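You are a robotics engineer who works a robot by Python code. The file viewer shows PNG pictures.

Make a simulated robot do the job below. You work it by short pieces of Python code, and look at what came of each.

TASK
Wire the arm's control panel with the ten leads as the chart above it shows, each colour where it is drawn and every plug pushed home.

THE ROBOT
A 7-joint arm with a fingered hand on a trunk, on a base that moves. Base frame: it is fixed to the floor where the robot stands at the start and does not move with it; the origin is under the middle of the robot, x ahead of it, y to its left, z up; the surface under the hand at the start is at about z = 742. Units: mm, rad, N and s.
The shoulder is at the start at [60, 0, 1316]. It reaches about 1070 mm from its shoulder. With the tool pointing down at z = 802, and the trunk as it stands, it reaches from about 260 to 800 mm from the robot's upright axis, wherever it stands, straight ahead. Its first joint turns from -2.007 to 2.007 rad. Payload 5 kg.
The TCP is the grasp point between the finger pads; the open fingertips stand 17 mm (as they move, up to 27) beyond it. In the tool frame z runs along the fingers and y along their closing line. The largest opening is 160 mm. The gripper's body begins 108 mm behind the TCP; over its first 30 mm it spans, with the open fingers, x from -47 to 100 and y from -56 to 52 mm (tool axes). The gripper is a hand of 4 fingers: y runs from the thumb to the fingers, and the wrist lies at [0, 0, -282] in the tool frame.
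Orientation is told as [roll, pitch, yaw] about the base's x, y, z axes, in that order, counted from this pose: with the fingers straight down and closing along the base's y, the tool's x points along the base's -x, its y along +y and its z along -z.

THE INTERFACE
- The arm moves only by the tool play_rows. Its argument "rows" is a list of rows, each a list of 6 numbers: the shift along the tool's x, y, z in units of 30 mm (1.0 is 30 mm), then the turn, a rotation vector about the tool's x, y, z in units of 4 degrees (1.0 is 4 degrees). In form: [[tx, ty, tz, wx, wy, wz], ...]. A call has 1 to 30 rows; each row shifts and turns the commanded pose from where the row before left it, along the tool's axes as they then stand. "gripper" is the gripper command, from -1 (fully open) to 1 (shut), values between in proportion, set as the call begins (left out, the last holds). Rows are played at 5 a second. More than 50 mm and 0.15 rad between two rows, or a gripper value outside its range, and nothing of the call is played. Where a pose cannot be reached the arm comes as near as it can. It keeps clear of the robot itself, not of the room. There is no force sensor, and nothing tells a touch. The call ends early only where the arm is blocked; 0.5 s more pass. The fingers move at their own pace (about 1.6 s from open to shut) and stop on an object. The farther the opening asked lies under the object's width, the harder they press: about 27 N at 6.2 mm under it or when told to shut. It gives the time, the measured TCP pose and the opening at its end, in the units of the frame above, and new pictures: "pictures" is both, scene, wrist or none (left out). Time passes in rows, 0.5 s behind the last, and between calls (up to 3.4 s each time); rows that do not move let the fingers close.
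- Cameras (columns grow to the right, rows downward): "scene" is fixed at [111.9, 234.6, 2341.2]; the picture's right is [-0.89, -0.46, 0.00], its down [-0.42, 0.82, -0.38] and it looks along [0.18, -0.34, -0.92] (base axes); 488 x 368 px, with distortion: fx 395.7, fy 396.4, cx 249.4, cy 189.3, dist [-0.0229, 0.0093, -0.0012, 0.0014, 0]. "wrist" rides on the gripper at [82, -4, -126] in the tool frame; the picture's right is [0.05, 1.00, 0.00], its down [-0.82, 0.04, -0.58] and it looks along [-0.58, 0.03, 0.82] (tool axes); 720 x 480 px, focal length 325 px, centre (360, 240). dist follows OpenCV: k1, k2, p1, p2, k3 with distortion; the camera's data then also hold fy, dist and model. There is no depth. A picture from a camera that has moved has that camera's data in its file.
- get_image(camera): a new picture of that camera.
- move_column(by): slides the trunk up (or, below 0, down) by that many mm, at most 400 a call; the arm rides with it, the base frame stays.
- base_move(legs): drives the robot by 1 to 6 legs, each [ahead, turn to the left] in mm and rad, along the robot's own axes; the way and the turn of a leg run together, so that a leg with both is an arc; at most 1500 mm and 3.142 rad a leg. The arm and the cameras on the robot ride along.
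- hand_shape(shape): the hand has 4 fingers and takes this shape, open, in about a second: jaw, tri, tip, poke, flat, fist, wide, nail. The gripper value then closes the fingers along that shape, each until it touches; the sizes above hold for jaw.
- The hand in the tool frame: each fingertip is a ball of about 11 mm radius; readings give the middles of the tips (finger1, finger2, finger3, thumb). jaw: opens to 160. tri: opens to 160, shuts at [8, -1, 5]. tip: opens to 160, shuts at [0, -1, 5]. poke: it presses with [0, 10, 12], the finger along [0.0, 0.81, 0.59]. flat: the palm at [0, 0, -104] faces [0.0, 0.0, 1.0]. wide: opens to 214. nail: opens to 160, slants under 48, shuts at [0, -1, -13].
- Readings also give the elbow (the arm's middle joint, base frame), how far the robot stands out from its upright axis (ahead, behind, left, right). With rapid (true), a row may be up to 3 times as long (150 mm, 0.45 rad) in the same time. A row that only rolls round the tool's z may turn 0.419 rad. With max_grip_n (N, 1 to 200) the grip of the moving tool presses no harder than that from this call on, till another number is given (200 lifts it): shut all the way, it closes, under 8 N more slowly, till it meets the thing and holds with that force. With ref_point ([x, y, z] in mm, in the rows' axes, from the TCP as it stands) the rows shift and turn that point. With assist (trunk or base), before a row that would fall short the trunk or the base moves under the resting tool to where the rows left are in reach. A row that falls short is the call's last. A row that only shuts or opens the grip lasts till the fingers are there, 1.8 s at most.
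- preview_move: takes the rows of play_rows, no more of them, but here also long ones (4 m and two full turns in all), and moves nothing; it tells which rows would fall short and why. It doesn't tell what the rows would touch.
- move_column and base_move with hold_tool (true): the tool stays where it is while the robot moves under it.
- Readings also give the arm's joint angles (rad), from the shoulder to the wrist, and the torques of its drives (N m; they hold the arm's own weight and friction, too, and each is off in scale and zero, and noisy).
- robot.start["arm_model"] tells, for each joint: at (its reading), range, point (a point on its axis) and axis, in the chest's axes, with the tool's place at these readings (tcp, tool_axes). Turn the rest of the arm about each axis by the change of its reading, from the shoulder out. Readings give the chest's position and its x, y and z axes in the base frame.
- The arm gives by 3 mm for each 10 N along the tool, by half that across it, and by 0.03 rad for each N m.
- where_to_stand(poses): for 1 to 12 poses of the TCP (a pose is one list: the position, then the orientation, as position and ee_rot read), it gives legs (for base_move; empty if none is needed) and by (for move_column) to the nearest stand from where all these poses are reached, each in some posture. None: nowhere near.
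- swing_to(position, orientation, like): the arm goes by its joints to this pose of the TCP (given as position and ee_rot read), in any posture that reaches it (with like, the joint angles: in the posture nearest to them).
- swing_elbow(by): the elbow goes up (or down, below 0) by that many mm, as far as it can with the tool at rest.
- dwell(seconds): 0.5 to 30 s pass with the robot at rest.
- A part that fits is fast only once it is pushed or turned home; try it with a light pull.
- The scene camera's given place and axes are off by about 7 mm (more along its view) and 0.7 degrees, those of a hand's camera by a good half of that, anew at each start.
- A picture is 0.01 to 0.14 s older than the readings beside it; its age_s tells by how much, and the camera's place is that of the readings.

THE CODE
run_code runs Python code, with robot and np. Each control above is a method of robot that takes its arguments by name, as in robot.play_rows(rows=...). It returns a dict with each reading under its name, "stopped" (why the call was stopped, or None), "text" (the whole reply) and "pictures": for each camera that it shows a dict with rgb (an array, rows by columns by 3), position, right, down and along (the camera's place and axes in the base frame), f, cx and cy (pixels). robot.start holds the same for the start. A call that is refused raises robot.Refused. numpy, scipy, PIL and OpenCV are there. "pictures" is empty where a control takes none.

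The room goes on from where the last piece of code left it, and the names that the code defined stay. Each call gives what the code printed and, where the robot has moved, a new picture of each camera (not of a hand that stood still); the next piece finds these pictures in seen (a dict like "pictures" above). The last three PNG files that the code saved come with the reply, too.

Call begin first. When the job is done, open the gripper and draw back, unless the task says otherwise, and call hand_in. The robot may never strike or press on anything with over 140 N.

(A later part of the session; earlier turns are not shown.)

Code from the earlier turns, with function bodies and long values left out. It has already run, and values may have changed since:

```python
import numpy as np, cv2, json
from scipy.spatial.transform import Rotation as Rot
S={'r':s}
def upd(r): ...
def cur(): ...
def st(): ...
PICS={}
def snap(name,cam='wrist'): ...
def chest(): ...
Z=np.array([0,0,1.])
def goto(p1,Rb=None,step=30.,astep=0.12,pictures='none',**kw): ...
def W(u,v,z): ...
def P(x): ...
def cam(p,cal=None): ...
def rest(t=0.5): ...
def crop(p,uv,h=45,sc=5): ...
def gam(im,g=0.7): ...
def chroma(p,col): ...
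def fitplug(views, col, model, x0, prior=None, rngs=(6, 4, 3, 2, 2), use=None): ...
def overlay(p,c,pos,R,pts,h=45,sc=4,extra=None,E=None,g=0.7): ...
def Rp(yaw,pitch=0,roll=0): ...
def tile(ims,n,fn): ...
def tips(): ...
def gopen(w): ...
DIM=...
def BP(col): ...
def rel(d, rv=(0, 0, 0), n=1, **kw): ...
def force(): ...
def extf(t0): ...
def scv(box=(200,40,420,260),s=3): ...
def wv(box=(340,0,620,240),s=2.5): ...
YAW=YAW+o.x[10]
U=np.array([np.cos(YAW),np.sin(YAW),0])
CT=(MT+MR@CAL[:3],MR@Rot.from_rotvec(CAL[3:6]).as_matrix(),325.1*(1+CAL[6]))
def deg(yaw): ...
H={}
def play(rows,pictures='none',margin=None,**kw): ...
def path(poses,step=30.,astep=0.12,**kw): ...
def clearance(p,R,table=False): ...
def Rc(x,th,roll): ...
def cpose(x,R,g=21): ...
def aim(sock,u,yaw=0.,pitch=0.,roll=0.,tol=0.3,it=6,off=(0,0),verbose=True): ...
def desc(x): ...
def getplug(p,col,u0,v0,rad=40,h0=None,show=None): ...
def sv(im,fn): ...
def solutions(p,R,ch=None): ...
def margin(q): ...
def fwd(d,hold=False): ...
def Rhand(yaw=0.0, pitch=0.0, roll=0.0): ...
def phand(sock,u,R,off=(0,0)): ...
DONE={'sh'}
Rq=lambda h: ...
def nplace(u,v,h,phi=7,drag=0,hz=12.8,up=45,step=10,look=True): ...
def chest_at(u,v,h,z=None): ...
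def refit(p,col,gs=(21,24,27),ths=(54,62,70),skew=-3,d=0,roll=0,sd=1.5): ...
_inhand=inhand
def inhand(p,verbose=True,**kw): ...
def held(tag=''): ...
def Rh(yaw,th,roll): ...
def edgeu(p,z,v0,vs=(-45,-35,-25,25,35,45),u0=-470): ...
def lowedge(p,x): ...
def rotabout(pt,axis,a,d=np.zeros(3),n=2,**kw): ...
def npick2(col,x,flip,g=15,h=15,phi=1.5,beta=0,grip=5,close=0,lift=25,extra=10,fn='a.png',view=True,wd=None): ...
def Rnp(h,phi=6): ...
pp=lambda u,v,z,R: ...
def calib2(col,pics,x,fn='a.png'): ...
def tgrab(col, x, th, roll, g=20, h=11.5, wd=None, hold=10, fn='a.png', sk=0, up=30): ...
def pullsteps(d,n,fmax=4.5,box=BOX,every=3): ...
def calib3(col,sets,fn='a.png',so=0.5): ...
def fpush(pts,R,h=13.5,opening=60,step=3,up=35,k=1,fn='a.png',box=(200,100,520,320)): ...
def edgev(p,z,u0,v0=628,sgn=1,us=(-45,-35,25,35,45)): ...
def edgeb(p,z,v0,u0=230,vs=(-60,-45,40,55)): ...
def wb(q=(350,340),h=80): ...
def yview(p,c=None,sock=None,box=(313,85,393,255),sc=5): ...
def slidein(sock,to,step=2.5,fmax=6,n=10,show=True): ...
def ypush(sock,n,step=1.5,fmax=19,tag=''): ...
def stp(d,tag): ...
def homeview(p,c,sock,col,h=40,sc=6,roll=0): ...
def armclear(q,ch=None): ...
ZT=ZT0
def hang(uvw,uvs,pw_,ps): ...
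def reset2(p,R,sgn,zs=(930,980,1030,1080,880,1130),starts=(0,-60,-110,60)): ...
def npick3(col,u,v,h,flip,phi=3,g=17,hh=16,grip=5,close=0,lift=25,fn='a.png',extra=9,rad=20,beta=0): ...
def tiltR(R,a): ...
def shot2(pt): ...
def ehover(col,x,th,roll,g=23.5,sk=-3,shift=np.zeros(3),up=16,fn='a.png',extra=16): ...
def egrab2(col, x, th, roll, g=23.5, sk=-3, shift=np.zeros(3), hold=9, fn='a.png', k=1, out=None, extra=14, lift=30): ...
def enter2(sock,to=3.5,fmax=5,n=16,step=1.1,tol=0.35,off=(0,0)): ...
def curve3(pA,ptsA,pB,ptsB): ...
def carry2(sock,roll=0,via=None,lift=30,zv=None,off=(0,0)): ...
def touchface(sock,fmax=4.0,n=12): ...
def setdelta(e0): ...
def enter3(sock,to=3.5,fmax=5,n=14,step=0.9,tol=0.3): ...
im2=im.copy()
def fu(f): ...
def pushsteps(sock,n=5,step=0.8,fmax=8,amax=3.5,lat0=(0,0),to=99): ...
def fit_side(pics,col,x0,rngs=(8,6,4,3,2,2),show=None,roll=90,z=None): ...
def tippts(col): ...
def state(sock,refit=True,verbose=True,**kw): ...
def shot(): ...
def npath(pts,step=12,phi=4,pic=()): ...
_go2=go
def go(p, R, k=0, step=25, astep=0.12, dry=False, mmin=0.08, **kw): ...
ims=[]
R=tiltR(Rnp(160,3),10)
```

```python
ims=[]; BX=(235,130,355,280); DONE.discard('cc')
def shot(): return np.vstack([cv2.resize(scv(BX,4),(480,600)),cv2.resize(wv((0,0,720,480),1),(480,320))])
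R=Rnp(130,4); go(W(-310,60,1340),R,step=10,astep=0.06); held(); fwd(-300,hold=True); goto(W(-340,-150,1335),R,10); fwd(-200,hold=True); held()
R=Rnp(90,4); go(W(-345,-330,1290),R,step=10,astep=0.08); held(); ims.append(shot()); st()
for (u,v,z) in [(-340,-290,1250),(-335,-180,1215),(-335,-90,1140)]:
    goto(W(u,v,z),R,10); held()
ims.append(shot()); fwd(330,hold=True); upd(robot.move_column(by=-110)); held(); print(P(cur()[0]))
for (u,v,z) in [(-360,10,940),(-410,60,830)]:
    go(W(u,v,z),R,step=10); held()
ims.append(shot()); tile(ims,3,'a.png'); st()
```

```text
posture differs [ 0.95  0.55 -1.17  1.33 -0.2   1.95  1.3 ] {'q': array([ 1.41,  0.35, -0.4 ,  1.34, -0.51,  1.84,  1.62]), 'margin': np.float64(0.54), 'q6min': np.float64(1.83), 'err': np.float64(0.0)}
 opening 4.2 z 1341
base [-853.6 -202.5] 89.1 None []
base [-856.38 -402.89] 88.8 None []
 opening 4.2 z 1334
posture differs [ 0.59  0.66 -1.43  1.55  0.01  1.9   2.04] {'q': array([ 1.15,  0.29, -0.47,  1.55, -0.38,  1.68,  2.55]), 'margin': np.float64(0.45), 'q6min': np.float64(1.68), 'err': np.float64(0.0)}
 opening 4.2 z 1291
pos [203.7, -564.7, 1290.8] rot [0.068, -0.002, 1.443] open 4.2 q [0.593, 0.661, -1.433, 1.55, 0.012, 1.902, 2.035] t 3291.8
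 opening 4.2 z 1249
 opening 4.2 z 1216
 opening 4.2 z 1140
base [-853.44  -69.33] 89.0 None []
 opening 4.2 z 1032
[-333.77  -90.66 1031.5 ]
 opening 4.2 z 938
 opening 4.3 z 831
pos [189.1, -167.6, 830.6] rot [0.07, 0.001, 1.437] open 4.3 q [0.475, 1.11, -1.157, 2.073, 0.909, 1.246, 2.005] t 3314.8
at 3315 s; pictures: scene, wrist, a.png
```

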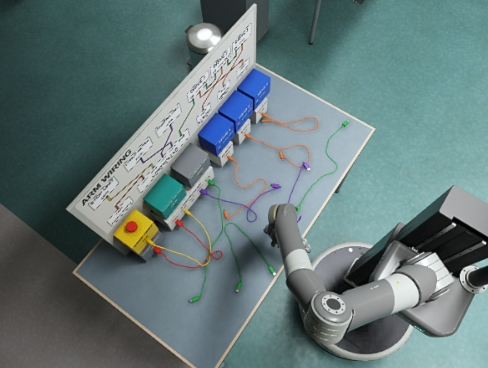

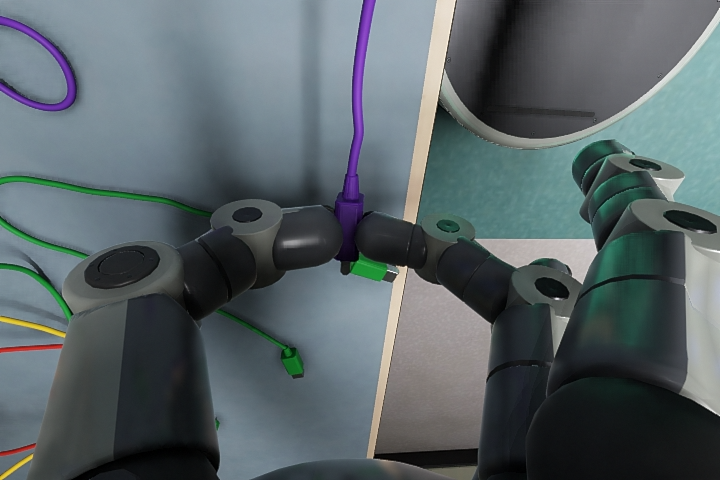

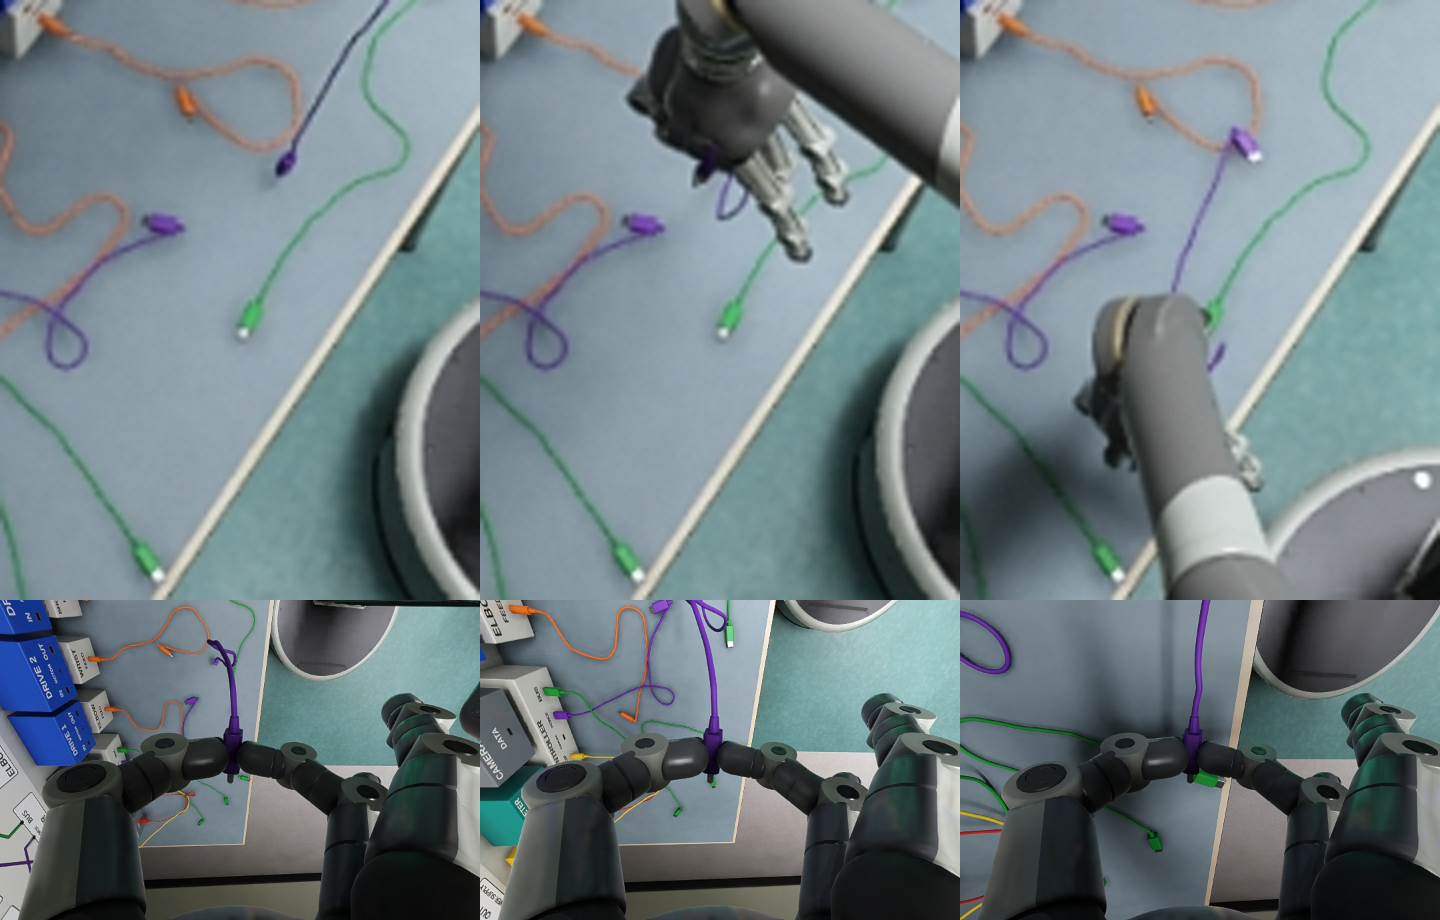

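```python
go(pp(-440,85,45,R),R,step=8); held(); fwd(150,hold=True); held(); st(); sv(np.hstack([cv2.resize(scv((255,160,335,270),8),(524,720)),wv((0,0,720,480),1.5)]),'a.png')
```

```text
opening 4.3 z 773
base [-852.68   76.83] 88.8 None []
 opening 2.8 z 774
pos [163.0, -139.9, 774.3] rot [0.07, -0.001, 1.437] open 2.8 q [0.756, 1.189, -1.063, 2.15, 1.1, 1.143, 1.649] t 3320.6
at 3321 s; pictures: scene, wrist, a.png
```

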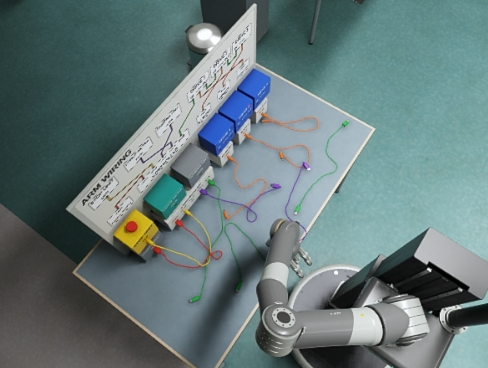

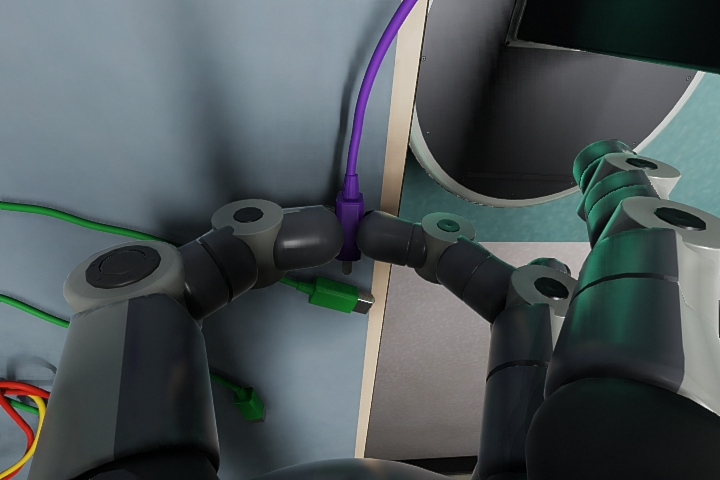

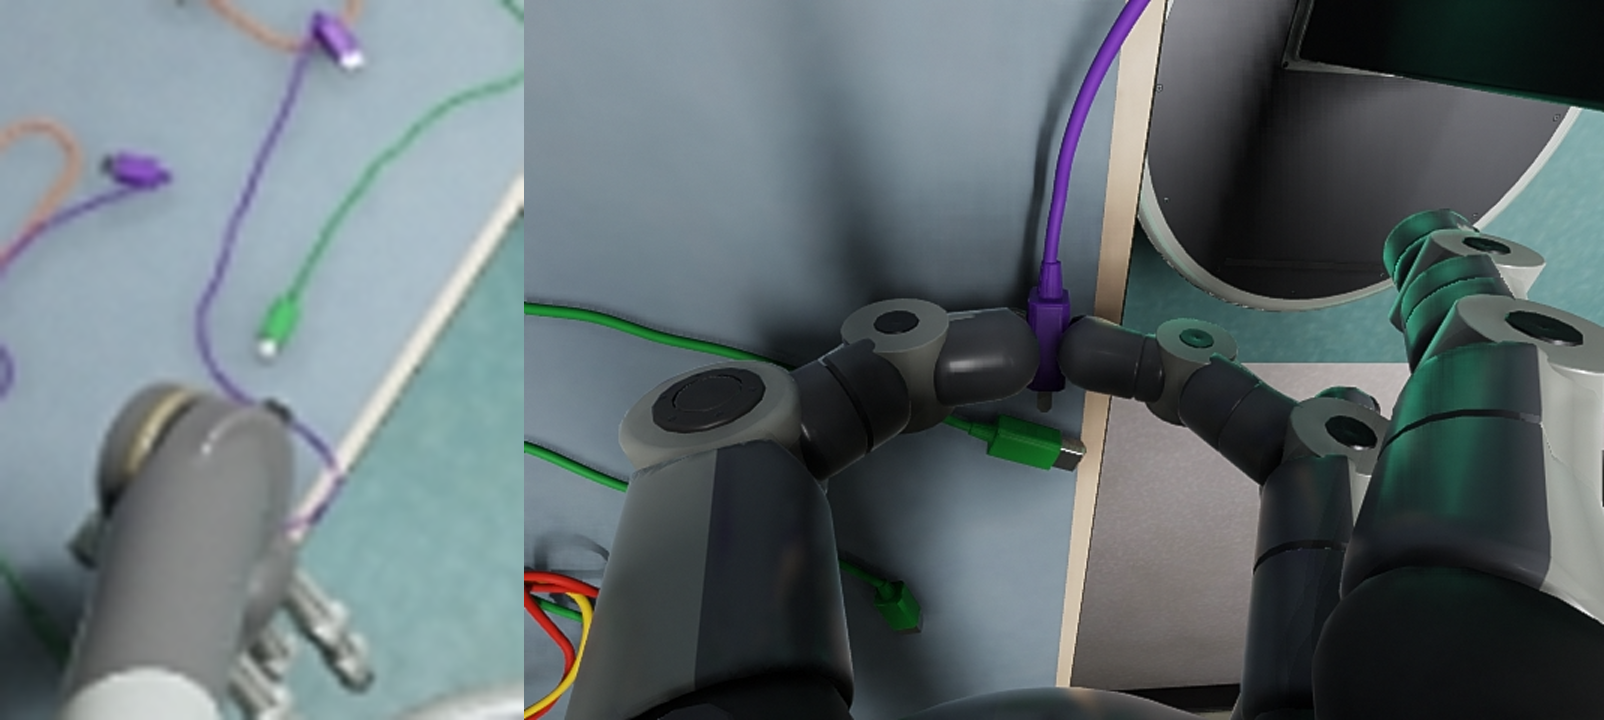

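```python
ims=[]
def sh(): ims.append(np.vstack([cv2.resize(scv((255,160,335,270),8),(480,660)),cv2.resize(wv((0,0,720,480),1),(480,320))]))
R=Rnp(97,4); go(pp(-415,175,45,R),R,step=6); print(S['r']['opening']); sh()
R=Rnp(95,4); go(pp(-452,100,28,R),R,step=6); print(S['r']['opening']); sh(); tile(ims,2,'a.png')
```

```text
3.3
3.6
at 3328 s; pictures: scene, wrist, a.png
```

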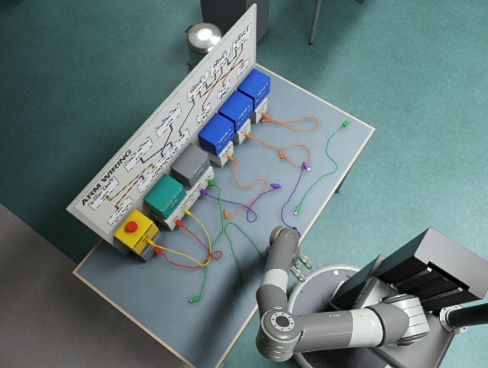

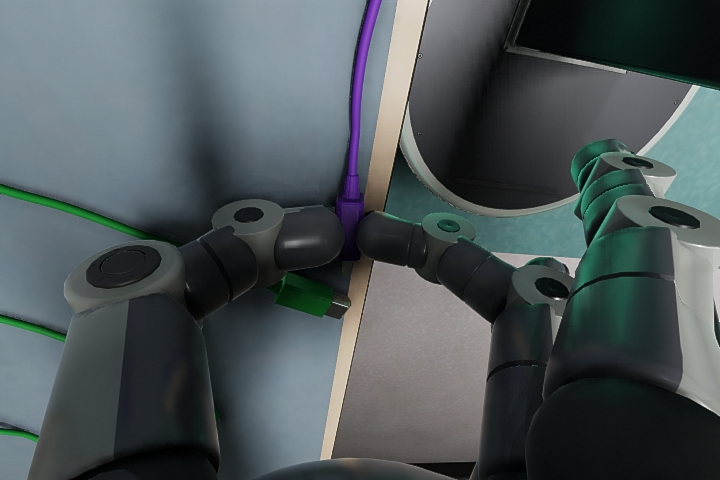

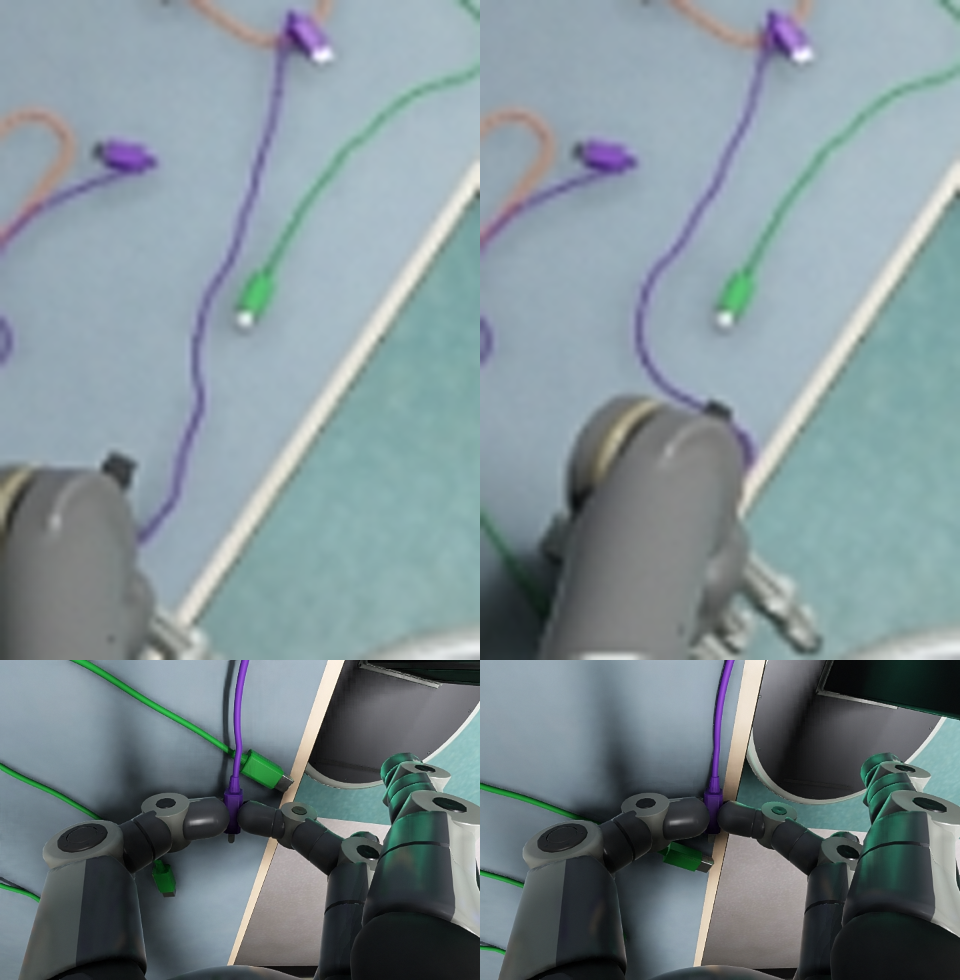

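```python
x=nplace(-459,100,92,phi=3,hz=19.5); print(desc(x), edgeu(PICS['pl'],ZT,100))
goto(cur()[0]+Z*180+U*60,cur()[1]); fwd(-400,hold=True); upd(robot.hand_shape(shape='tip')); print(chest()[0][2])
x0=x.copy(); x0[3]=YAW+np.radians(92); R=Rc(x0,58,-9); reset2(cpose(x0,R,23),R,-1)
x,de=ehover('purpleS',x,58,-9,sk=-3)
```

```text
tips [14.  22.1 12.6 22.6] [-1.4  2.6  7. ]
plug purpleS P [-449.77  118.45  749.7 ] yaw 72.1 pitch,roll [-0.01  0.06] bias -0.41 n 83 med 0.15
(-449.8,118.4) h72.1 [-468.4 -461.1 -468.2 -468.  -468.  -467.8]
base [-860.43 -322.63] 88.8 None []
1155.6
swung 1130 (np.float64(169.0), array([-451., -197.,  954.]), array([-202.,  102., 1130.]))
pos [154.2, -131.3, 1130.2] rot [0.35, 0.995, -1.424] open 159.5 q [1.208, 0.131, -0.051, 2.255, -1.398, -1.068, 2.555] t 3350.4
plug purpleS P [-449.25  120.31  749.7 ] yaw 72.0 pitch,roll [-0.01 -0.02] bias -0.59 n 72 med 0.08
plug purpleS P [-449.33  121.11  749.7 ] yaw 72.0 pitch,roll [ 0.   -0.02] bias -0.27 n 94 med 0.11
edge [-469.2 -469.2 -469.2 -469.  -469. ] axis at pinch [-456.6   98.8  749.7] from edge 12.6
at 3360 s; pictures: scene, wrist, b.png, a.png
```

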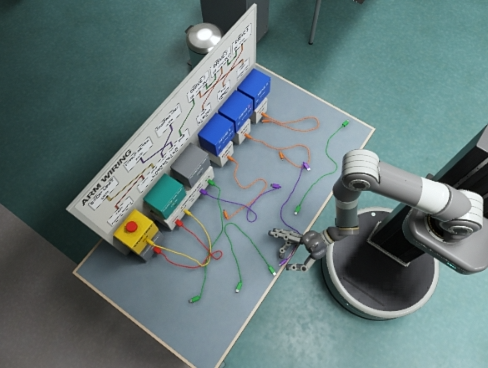

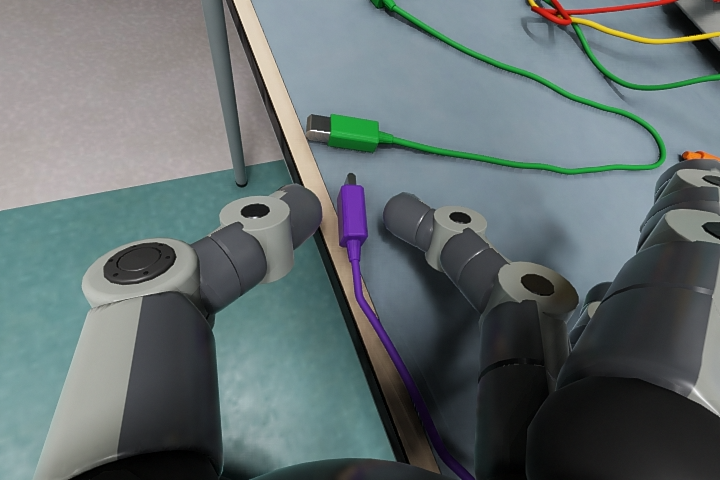

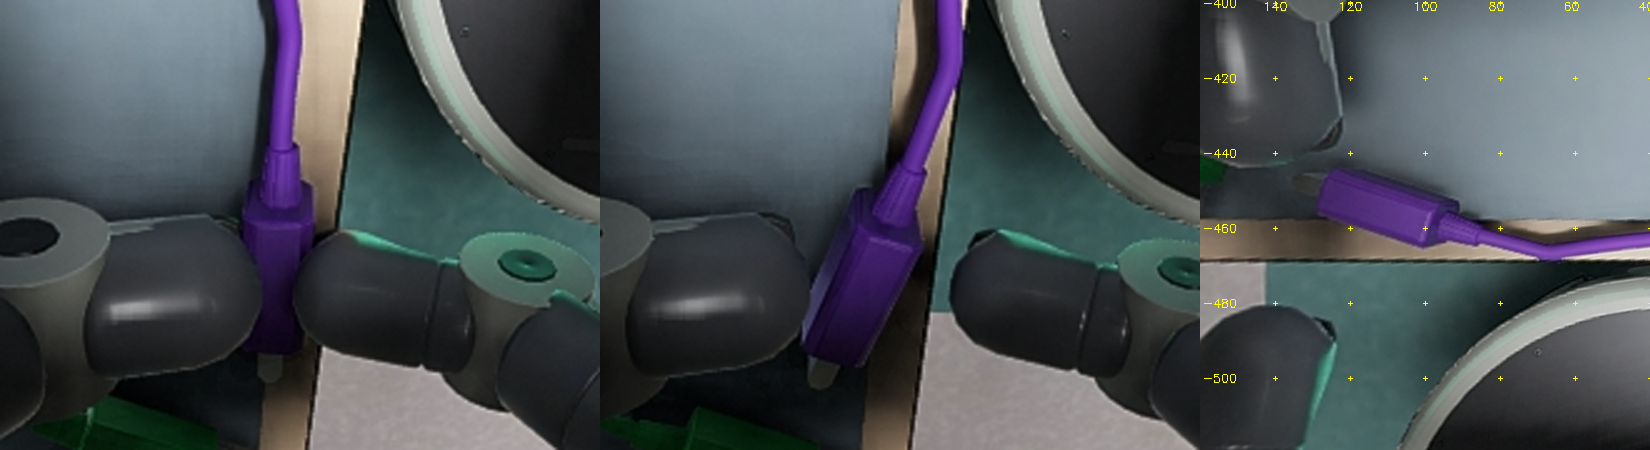

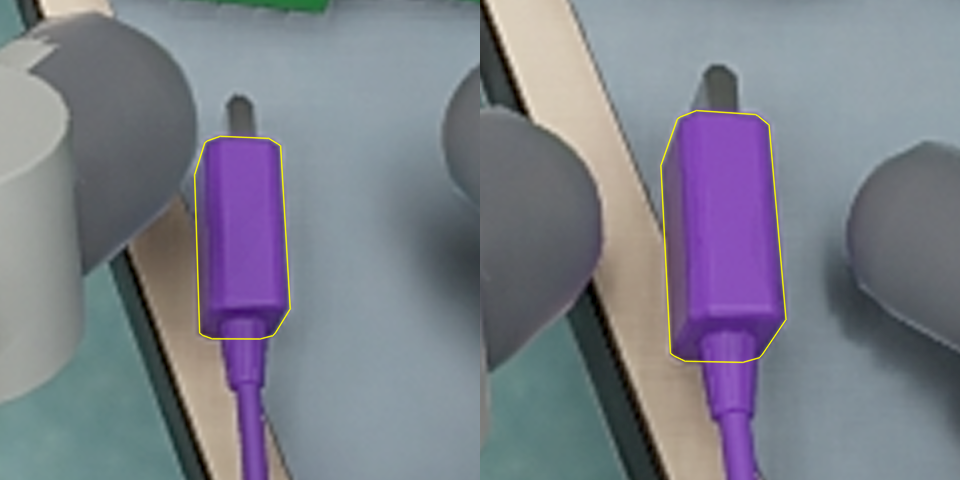

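```python
R=Rh(85,58,-10); fpush([(-428,112),(-438,112),(-444,112)],R,h=13,opening=45,step=2,up=25,fn='b.png')
x[:3]=W(-461,121,ZT+8); x[3]=YAW+np.radians(88); p=snap('n'); x=getplug(p,'purpleS',-461,121,20,88)
x,de=ehover('purpleS',x,58,-9,sk=-3)
```

```text
clear [36. 69. 21. 57.  7. -9. 15. 52. 25. 28.]
[69.5 14.2 19.6  1.3] [-0.6 -0.2  0.7]
[-0.3 -0.2  0.2]
plug purpleS P [-459.4   120.14  749.7 ] yaw 75.4 pitch,roll [0.01 0.02] bias 1.73 n 80 med 0.1
plug purpleS P [-458.86  119.73  749.7 ] yaw 75.4 pitch,roll [ 0.   -0.02] bias 2.31 n 71 med 0.07
plug purpleS P [-460.18  119.65  749.7 ] yaw 75.2 pitch,roll [ 0.03 -0.01] bias 1.45 n 80 med 0.09
edge [-470.7 -470.7 -470.6 -463.3 -470.6] axis at pinch [-466.2   96.9  749.7] from edge 4.4
at 3374 s; pictures: scene, wrist, b.png, a.png
```

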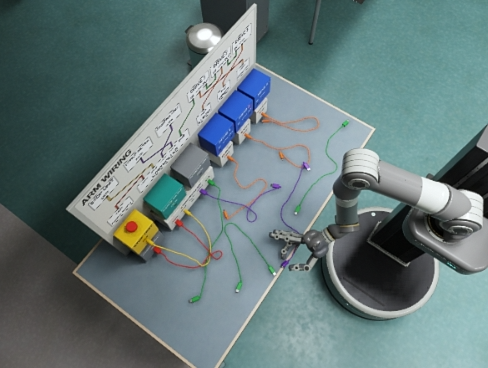

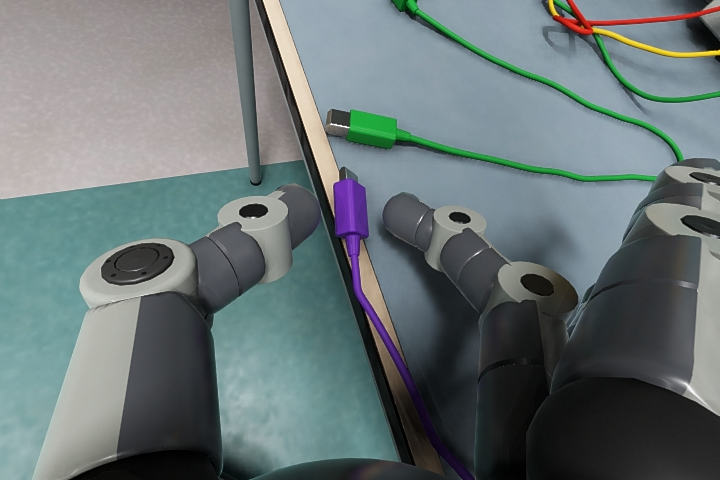

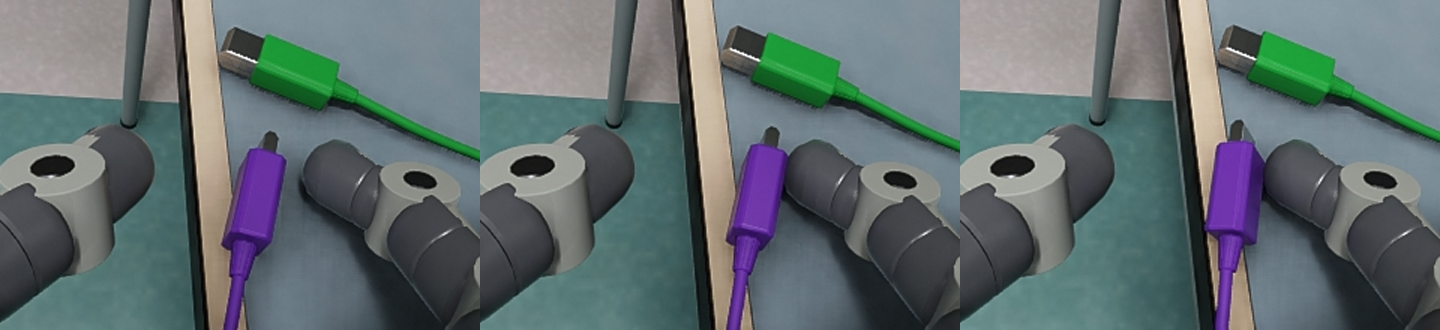

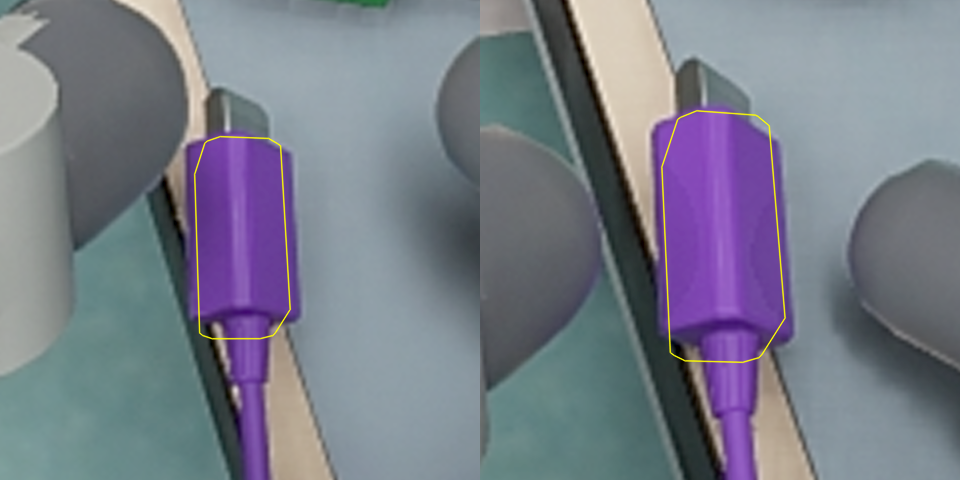

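```python
pA=snap('va'); x0=x.copy(); x0[4:]=0; x0[3]-=0.05
R=Rc(x0,58,-36); goto(cpose(x0,R,23)+Z*28-U*14,R,10); rest(); pB=snap('vb')
def fit_roll(pics,col,x,rolls,z=None,show=None):
    pts=BP(col); views=[(p,cam(p)) for p in pics]; out=[]
    for rl in rolls:
        y0=np.r_[x[:4],0,np.radians(rl)]; n=len(pics)
        model=lambda y:(y[:3],Rp(*y[3:6]),pts)
        use=lambda X,xy:~((X[:,0]<-27)&(np.hypot(X[:,1],X[:,2])<7.5)&(np.abs(X[:,1])<4))
        y,inf=fitplug(views,col,model,y0,lambda y:np.r_[(y[:3]-y0[:3])/4,y[4]/0.03,(y[5]-y0[5])/0.15],(8,6,4,3,2,2),use); out.append((inf['med'],y,inf))
        print(rl,P(y[:3]).round(1),round(deg(y[3]),1),np.degrees(y[4:]).round(),inf['n'],round(inf['med'],2))
    _,y,inf=min(out,key=lambda t:t[0])
    if show: tile([overlay(p,c,*model(y),h=45,sc=6) for p,c in views],len(views),show)
    return y
y=fit_roll([pA,pB],'purpleS',x,(-30,-45,-60),show='a.png')
```

```text
-30 [-460.1  120.   751.7] 76.6 [  6. -42.] 188 0.19
-45 [-460.1  120.   751.7] 76.7 [  6. -42.] 188 0.2
-60 [-460.1  120.1  751.6] 76.6 [  6. -39.] 190 0.25
at 3375 s; pictures: scene, wrist, a.png
```

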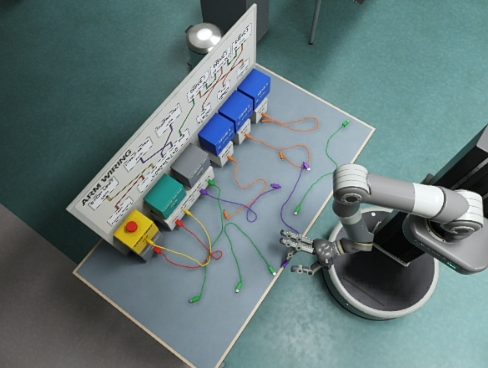

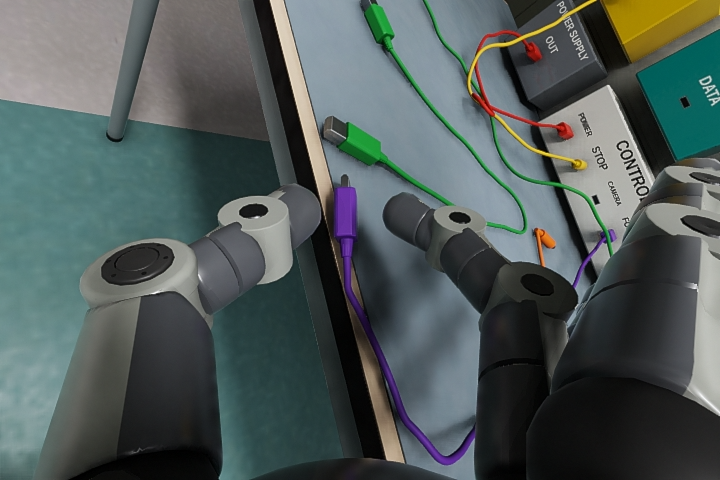

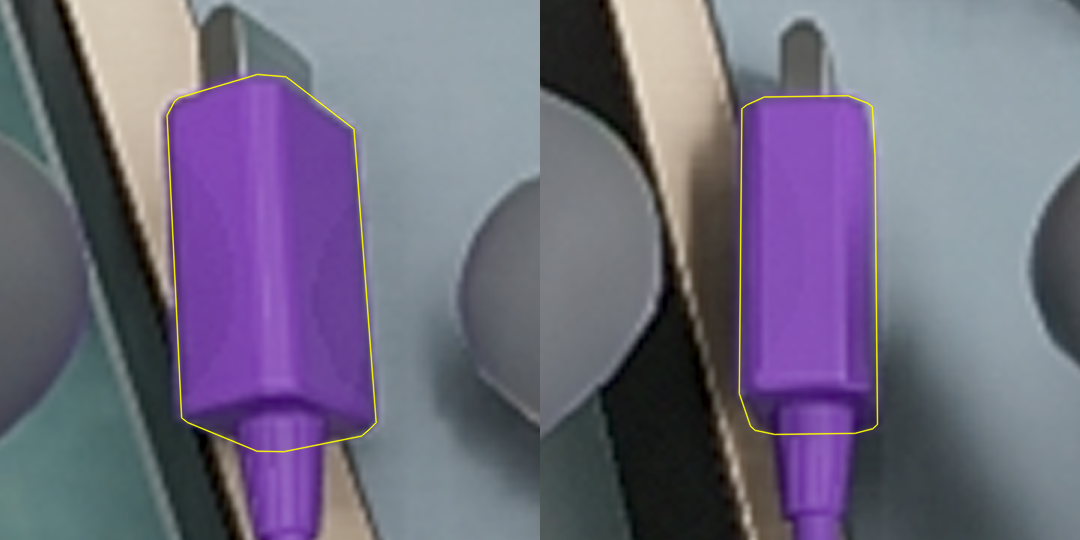

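```python
def egrab3(col,x,th,roll,g=23.5,sk=-3,shift=np.zeros(3),hold=9,fn='a.png',out=None,extra=14,lift=30,relroll=0):
    wd=DIM[col][2]; y=x.copy(); y[3]+=np.radians(sk); R=Rc(y,th,roll); pg=cpose(x,R,g)+shift; out=-U*.5 if out is None else out; upv=Rp(x[3],0,np.radians(roll/2))[:,2]
    play([[0]*6]*2,gripper=gopen(wd+extra),max_grip_n=3)
    goto(pg+upv*25,R,10); goto(pg+upv*14,R,8); rest(); t0=force()[1]; goto(pg+upv*5,R,3); f=extf(t0)
    if np.linalg.norm(f)>6: rel(Z*15); raise RuntimeError('touch %s'%f)
    goto(pg,R,2); rest(); p=snap('e2'); f=extf(t0); print('tips',(tips()[:,2]-ZT).round(1),f.round(1))
    ims=[overlay(p,cam(p),x[:3],Rp(*x[3:6]),BP(col),h=60)]
    if np.linalg.norm(f)>6: rel(Z*15); sv(ims[0],fn); raise RuntimeError('touch %s'%f)
    r=play([[0]*6]*4,gripper=1,max_grip_n=3)
    for i in range(3):
        r=play([[0]*6]*2); print(r['opening'],r['fingertips'][1],r['fingertips'][3],(tips()[[1,3],2]-ZT).round(1),extf(t0).round(1))
        if r['opening']<wd+2: break
        rel(Z*.7+out*1.5)
    ims.append(gam(crop(snap('e3'),(355,205),60,4)))
    if r['opening']>wd+2 or r['opening']<wd-5: tile(ims,2,fn); raise RuntimeError('bad pinch')
    rel(Z*4+out*3,n=2); play([[0]*6]*2,gripper=1,max_grip_n=hold); rel(Z*lift+out*2,n=3); rest(); p=snap('h0'); print(S['r']['opening'],S['r']['fingertips'])
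    ims.append(cv2.resize(refit(p,col,gs=(g-3,g),ths=(th-3,th+4),skew=-3,d=1,roll=relroll),(480,480))); tile(ims,3,fn)
x=y.copy(); x[4]=np.radians(2); x[2]=ZT+9.3
egrab3('purpleS',x,56,-26,g=23.5,sk=-2,shift=-U*2)
```

```text
tips [98.6 18.8 52.1 -2.8] [ 0.1 -0.   0.2]
10.0 [0.2, 16.3, 6.2] [0.4, -16.0, 3.9] [16.2  2.4] [ 0.5 -0.3  2.1]
9.2 [[29.5, 107.4, -0.9], [0.2, 15.0, 6.9], [-30.3, 94.6, 3.8], [-0.1, -14.6, 2.7]]
[(0.27, np.float64(23.2)), (0.28, np.float64(23.1)), (0.29, np.float64(23.3)), (0.3, np.float64(23.2))]
   in hand: g 23.3 d 1.2 th 50.5 skew -3.8 y 0.3 [129, 82, -0.43, 0.24]
at 3387 s; pictures: scene, wrist, a.png
```

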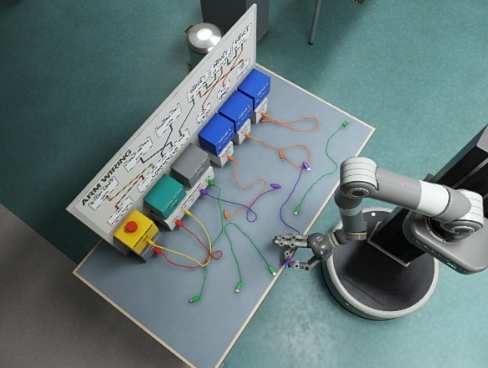

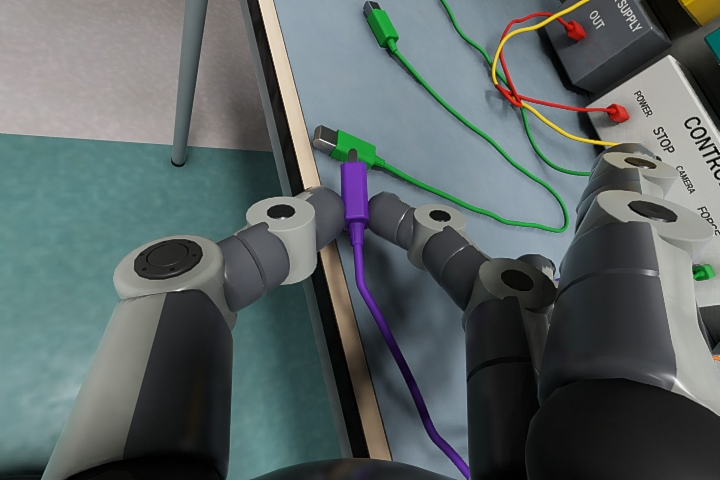

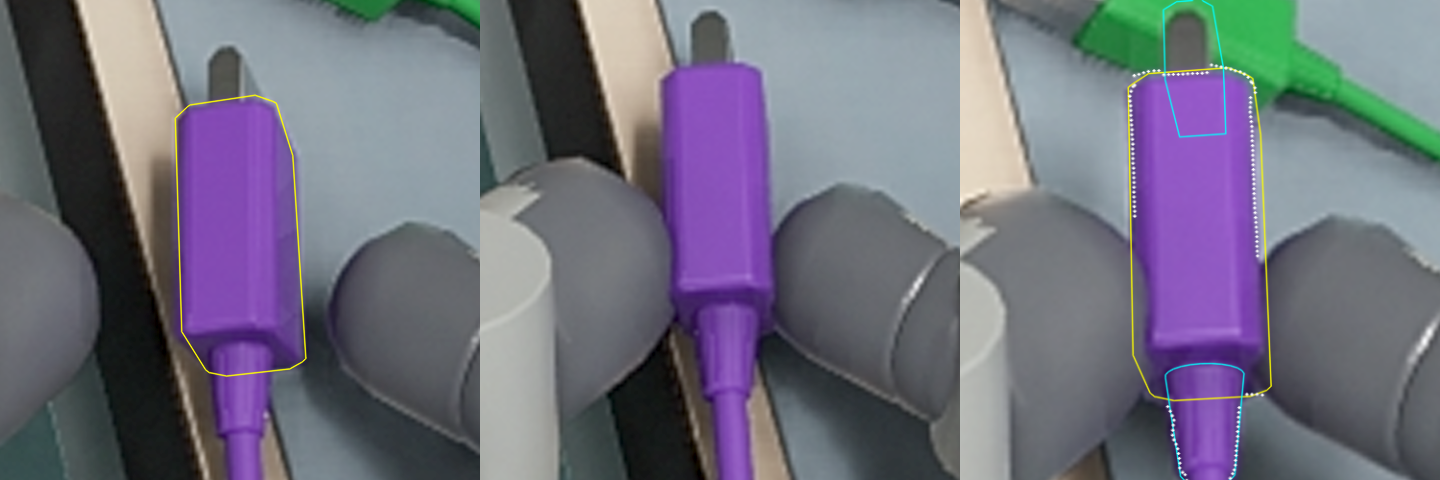

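```python
rel(Z*70+U*30,n=6); held(); p=snap('h1'); im=inhand(p,rngs=(4,3,2,2),sb=0.5)
sv(np.hstack([im,cv2.resize(gam(crop(p,(355,195),50,5)),(500,500))]),'a.png')
R=Rhand(roll=-90); pg=phand('camd',9,R); print(clearance(pg,R),np.round(R.T@Z,2))
for v in (-320,-160,0,120):
    print(v,[(s.round(2),round(margin(s),2)) for s in solutions(pg,R,chest_at(-856,v,89))][:3])
st()
```

```text
opening 9.1 z 856
   in hand: g 23.2 d 1.2 th 51.8 skew -3.9 y 0.2 [129, 82, -0.6, 0.15]
(np.float64(14.87572475321683), np.int64(18), np.int64(7)) [ 0.13  0.99 -0.02]
-320 []
-160 [(array([ 1.08,  1.39,  0.  ,  1.03,  1.69, -1.52, -0.1 ]), np.float64(0.87)), (array([ 1.08,  1.39,  0.  ,  1.03, -2.34,  1.52,  2.15]), np.float64(0.53)), (array([ 1.08,  2.23,  0.  , -0.62,  1.96, -1.35, -1.03]), np.float64(-0.66))]
0 [(array([ 1.31,  1.28,  0.  ,  1.32,  1.41, -1.46,  0.1 ]), np.float64(0.64)), (array([ 1.31,  1.28,  0.  ,  1.32, -2.57,  1.46,  2.4 ]), np.float64(0.29))]
120 [(array([ 1.51,  1.25,  0.  ,  1.39,  1.19, -1.4 ,  0.18]), np.float64(0.45)), (array([ 1.51,  1.25,  0.  ,  1.39, -2.75,  1.4 ,  2.53]), np.float64(0.11))]
pos [161.2, -131.1, 856.1] rot [0.8, 0.869, -1.373] open 9.1 q [1.108, 0.864, 0.056, 2.416, -0.033, -1.431, 1.326] t 3388.4
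at 3388 s; pictures: scene, wrist, a.png
```

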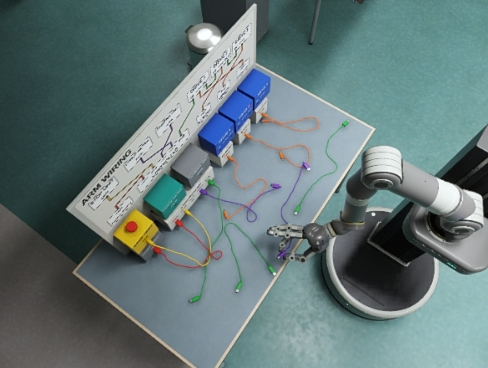

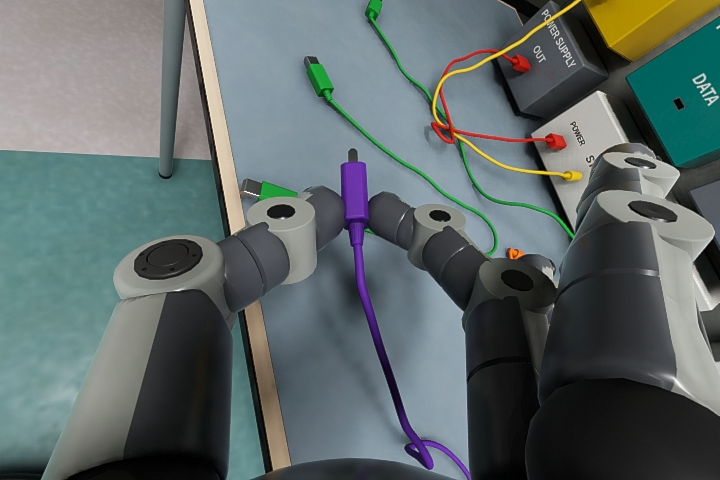

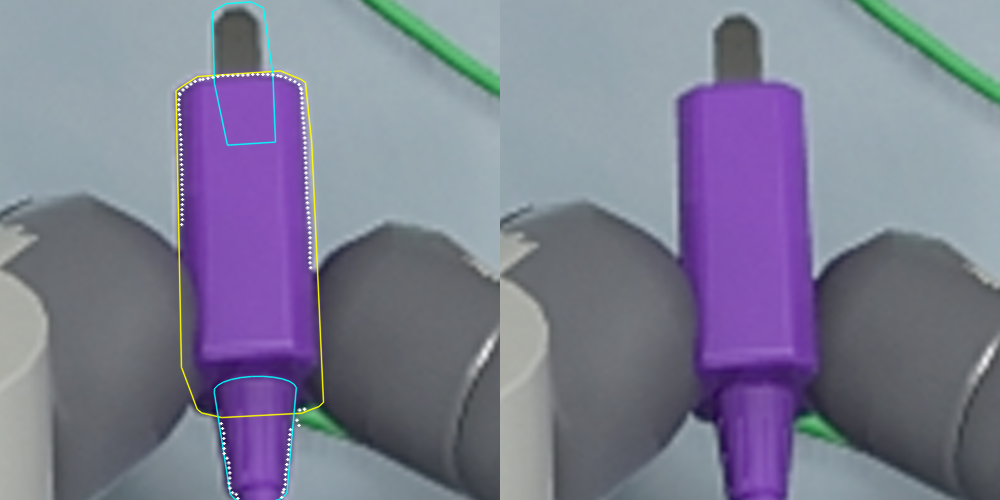

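```python
def inhand(p,verbose=True,**kw):
    kw={**H.get('kw',{}),**kw}; kw.setdefault('rngs',(5,3,2,2)); return _inhand(p,verbose,**kw)
def rayroll():
    d=H['hR'].T@(CT[0]-(H['hp']-14*H['hR'][:,0])); return np.degrees(np.arctan2(d[1],d[2]))
def setrayroll(a=0):
    r=rayroll(); H['hR']=H['hR']@Rot.from_euler('x',np.radians(-(r-a))).as_matrix(); print('ray roll',round(r,1),'->',round(rayroll(),1))
setrayroll(0); H['kw']=dict(sa=(0.004,0.2,0.1)); im=inhand(p); print(rayroll())
fwd(280,hold=True); held()
R=Rhand(yaw=40,roll=-50); go(W(-340,70,920),R,step=15,astep=0.08); held()
R=Rhand(roll=-90); go(W(-200,30,930),R,step=15,astep=0.08); rest(); held(); p=snap('h1'); im2=inhand(p); st()
path([(phand('camd',-60,R,(-9,0)),R),(phand('camd',-22,R,(-9,0)),R)],step=12); rest(); im3=state('camd'); tile([im,im2,im3],3,'a.png')
```

```text
ray roll -4.1 -> -0.0
   in hand: g 23.4 d 1.2 th 53.4 skew -4.6 y -0.0 [131, 82, -0.55, 0.2]
0.20684927591239322
base [-850.03  -37.11] 89.0 None []
 opening 9.1 z 856
[(-37, {'q': array([ 1.36,  0.75, -0.14,  2.61,  0.42, -1.71,  1.27]), 'margin': np.float64(-0.05), 'q6min': np.float64(1.68), 'err': np.float64(0.0)})]
preview: would fall short: row 2, 3 (row 2: joint 4 at its end (1 is at the shoulder); short by 34.0 mm and 0.209 rad; the last pose is in reach with the trunk moved by 50.0 mm; with assist the robot looks for
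Traceback (most recent call last):
  File "code391", line 9, in <module>
    R=Rhand(yaw=40,roll=-50); go(W(-340,70,920),R,step=15,astep=0.08); held()
                              ~~^^^^^^^^^^^^^^^^^^^^^^^^^^^^^^^^^^^^^
  File "code381", line 4, in go
    return _go2(p,R,k,step,astep,dry,mmin,**kw)
  File "code172", line 14, in go
    if 'short' in t.split('\n')[0] and 'no row' not in t: raise RuntimeError('no way')
                                                          ^^^^^^^^^^^^^^^^^^^^^^^^^^^^
RuntimeError: no way
at 3394 s; pictures: scene, wrist
```

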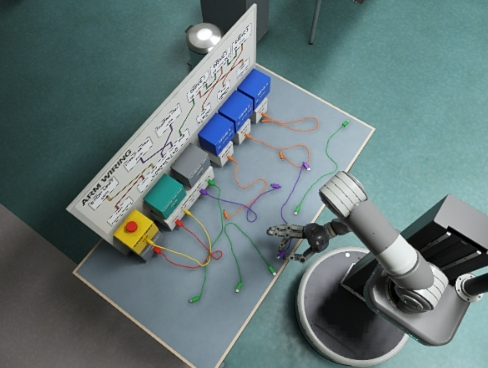

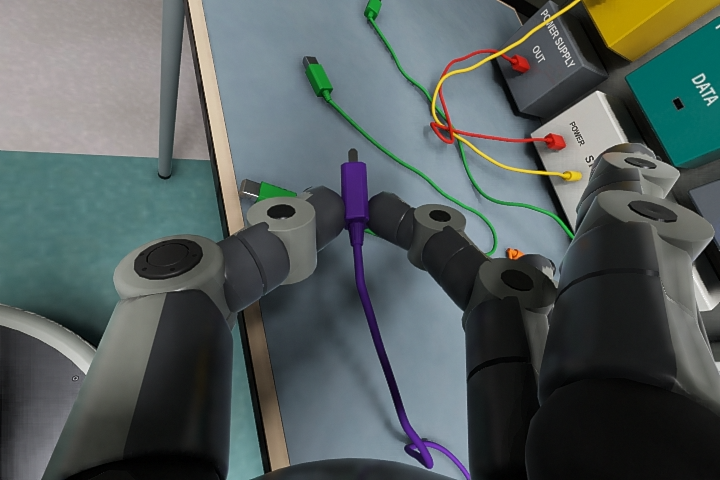

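```python
R=Rhand(yaw=60,roll=-35); go(W(-330,90,880),R,step=15,astep=0.08); held()
R=Rhand(yaw=25,roll=-55); go(W(-240,60,900),R,step=15,astep=0.08); held()
R=Rhand(roll=-90); go(W(-170,30,920),R,step=15,astep=0.08); rest(); held(); p=snap('h1'); im2=inhand(p); st()
path([(phand('camd',-60,R,(-11,0)),R),(phand('camd',-22,R,(-11,0)),R)],step=12); rest(); im3=state('camd'); tile([im,im2,im3],3,'a.png')
```

```text
opening 9.1 z 881
 opening 9.1 z 899
 opening 9.1 z 920
   in hand: g 23.1 d 1.0 th 53.7 skew -4.4 y 0.4 [34, 13, -0.04, 0.14]
pos [423.8, -226.6, 920.3] rot [1.603, 0.092, -2.348] open 9.1 q [0.995, 1.138, -0.197, 1.805, 1.632, -1.62, 0.464] t 3401.7
tip [-22.29 -10.11  -0.65] roll,up,left [-90.3   1.6  -1.5] idle -39.6 k 33 | g 23.4 d 0.9 th 55.2 skew -3.0 y -0.2 [56, 54, -0.1, 0.15]
at 3405 s; pictures: scene, wrist, a.png
```

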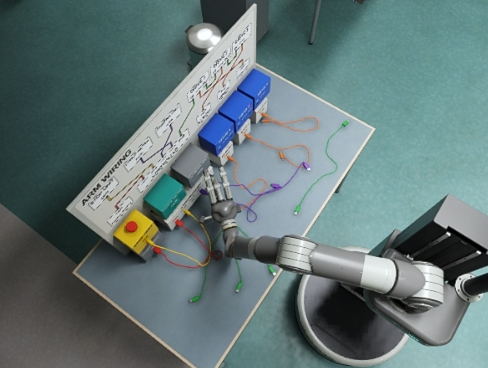

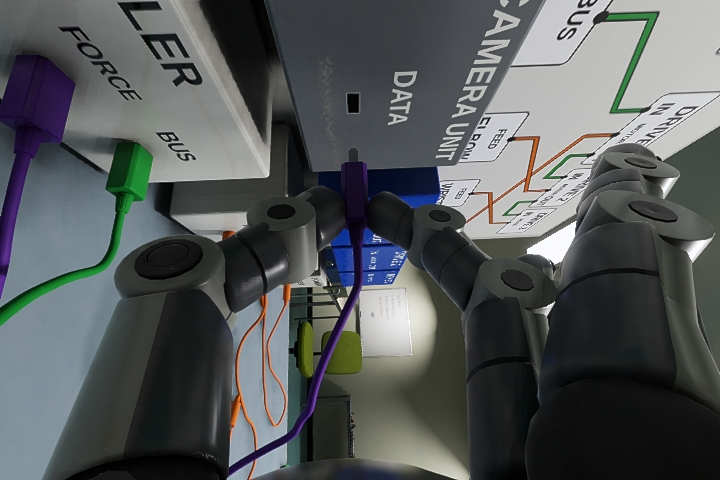

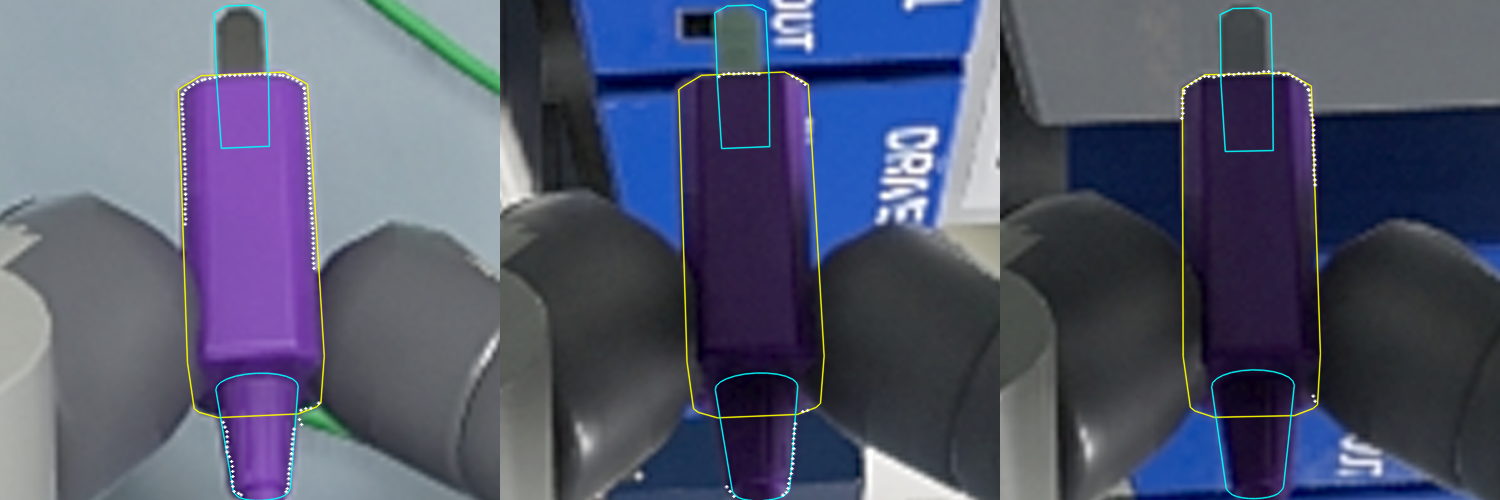

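```python
_chroma=chroma
def chroma(p,col):
    if col not in FILT: return _chroma(p,col)
    key='ch2_'+col
    if key not in p:
        im=255*(p['rgb'].astype(np.float32)/255)**0.6; h=np.array(FILT[col],np.float32); h=h-h.mean(); h/=np.linalg.norm(h); p[key]=1.5*im@h
    return p[key]
FILT={'purpleS':(1,-1.25,0.25)}
im1=gam(state('camd'),0.7)
im2=gam(aim('camd',-6,roll=-90,off=(-11,0),tol=0.8,it=3),0.7)
im3=gam(touchface('camd'),0.7); tile([im1,im2,im3],3,'a.png')
```

```text
tip [-22.66  -8.76  -0.82] roll,up,left [-90.4   0.6   1.6] idle -39.6 k 33 | g 23.0 d 1.2 th 52.2 skew -4.2 y 0.2 [130, 82, 0.06, 0.33]
tip [-22.6   -9.32  -0.87] roll,up,left [-90.4   0.5   0.3] idle -39.6 k 33 | g 23.0 d 1.1 th 53.5 skew -4.2 y 0.2 [129, 82, 0.08, 0.34]
tip [ -6.4  -10.46   0.25] roll,up,left [-90.4   0.5   0.9] idle -23.4 k 36 | g 23.0 d 0.8 th 52.8 skew -4.3 y 0.1 [133, 83, -0.3, 0.27]
 dep -10.7 e [ -4.4 -10.8  -0.2] ang [-90.4   0.6   0.4] idle -21 F [0.7 0.2 0.2] | g 23.1 d 0.8 th 53.3 skew -4.2 y 0.2 [129, 8 0.24
 dep -8.2 e [ -2.1 -10.1   0.1] ang [-90.4   0.5   2.1] idle -19 F [1.1 0.1 0. ] | g 23.1 d 1.1 th 51.7 skew -4.3 y 0.2 [132, 8 0.2
 dep -8.6 e [ -2.3 -10.4  -0. ] ang [-90.4   0.6   1.4] idle -19 F [ 0.6  0.4 -0.5] | g 23.1 d 0.9 th 52.4 skew -4.1 y 0.1 [131, 8 0.24
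 dep -7.4 e [ -1.1 -10.5   0.7] ang [-90.4   0.8   2. ] idle -18 F [-1.1  0.2 -0.2] | g 23.0 d 1.0 th 51.8 skew -4.0 y 0.2 [132, 8 0.26
 dep -7.4 e [ -1.1 -10.7   0.6] ang [-90.4   1.    1.5] idle -18 F [-2.5  0.1  1. ] | g 23.0 d 1.1 th 52.3 skew -3.8 y 0.2 [129, 8 0.26
 dep -7.3 e [ -0.9 -10.7   0.5] ang [-90.4   0.8   1.3] idle -18 F [-3.8  0.6  0.3] | g 22.9 d 1.2 th 52.4 skew -4.0 y 0.3 [131, 8 0.23
 dep -7.3 e [ -0.9 -10.8   0.5] ang [-90.4   1.2   0.8] idle -18 F [-5.2  0.6  1.2] | g 22.8 d 1.1 th 53.0 skew -3.5 y 0.3 [132, 8 0.28
at 3410 s; pictures: scene, wrist, a.png
```

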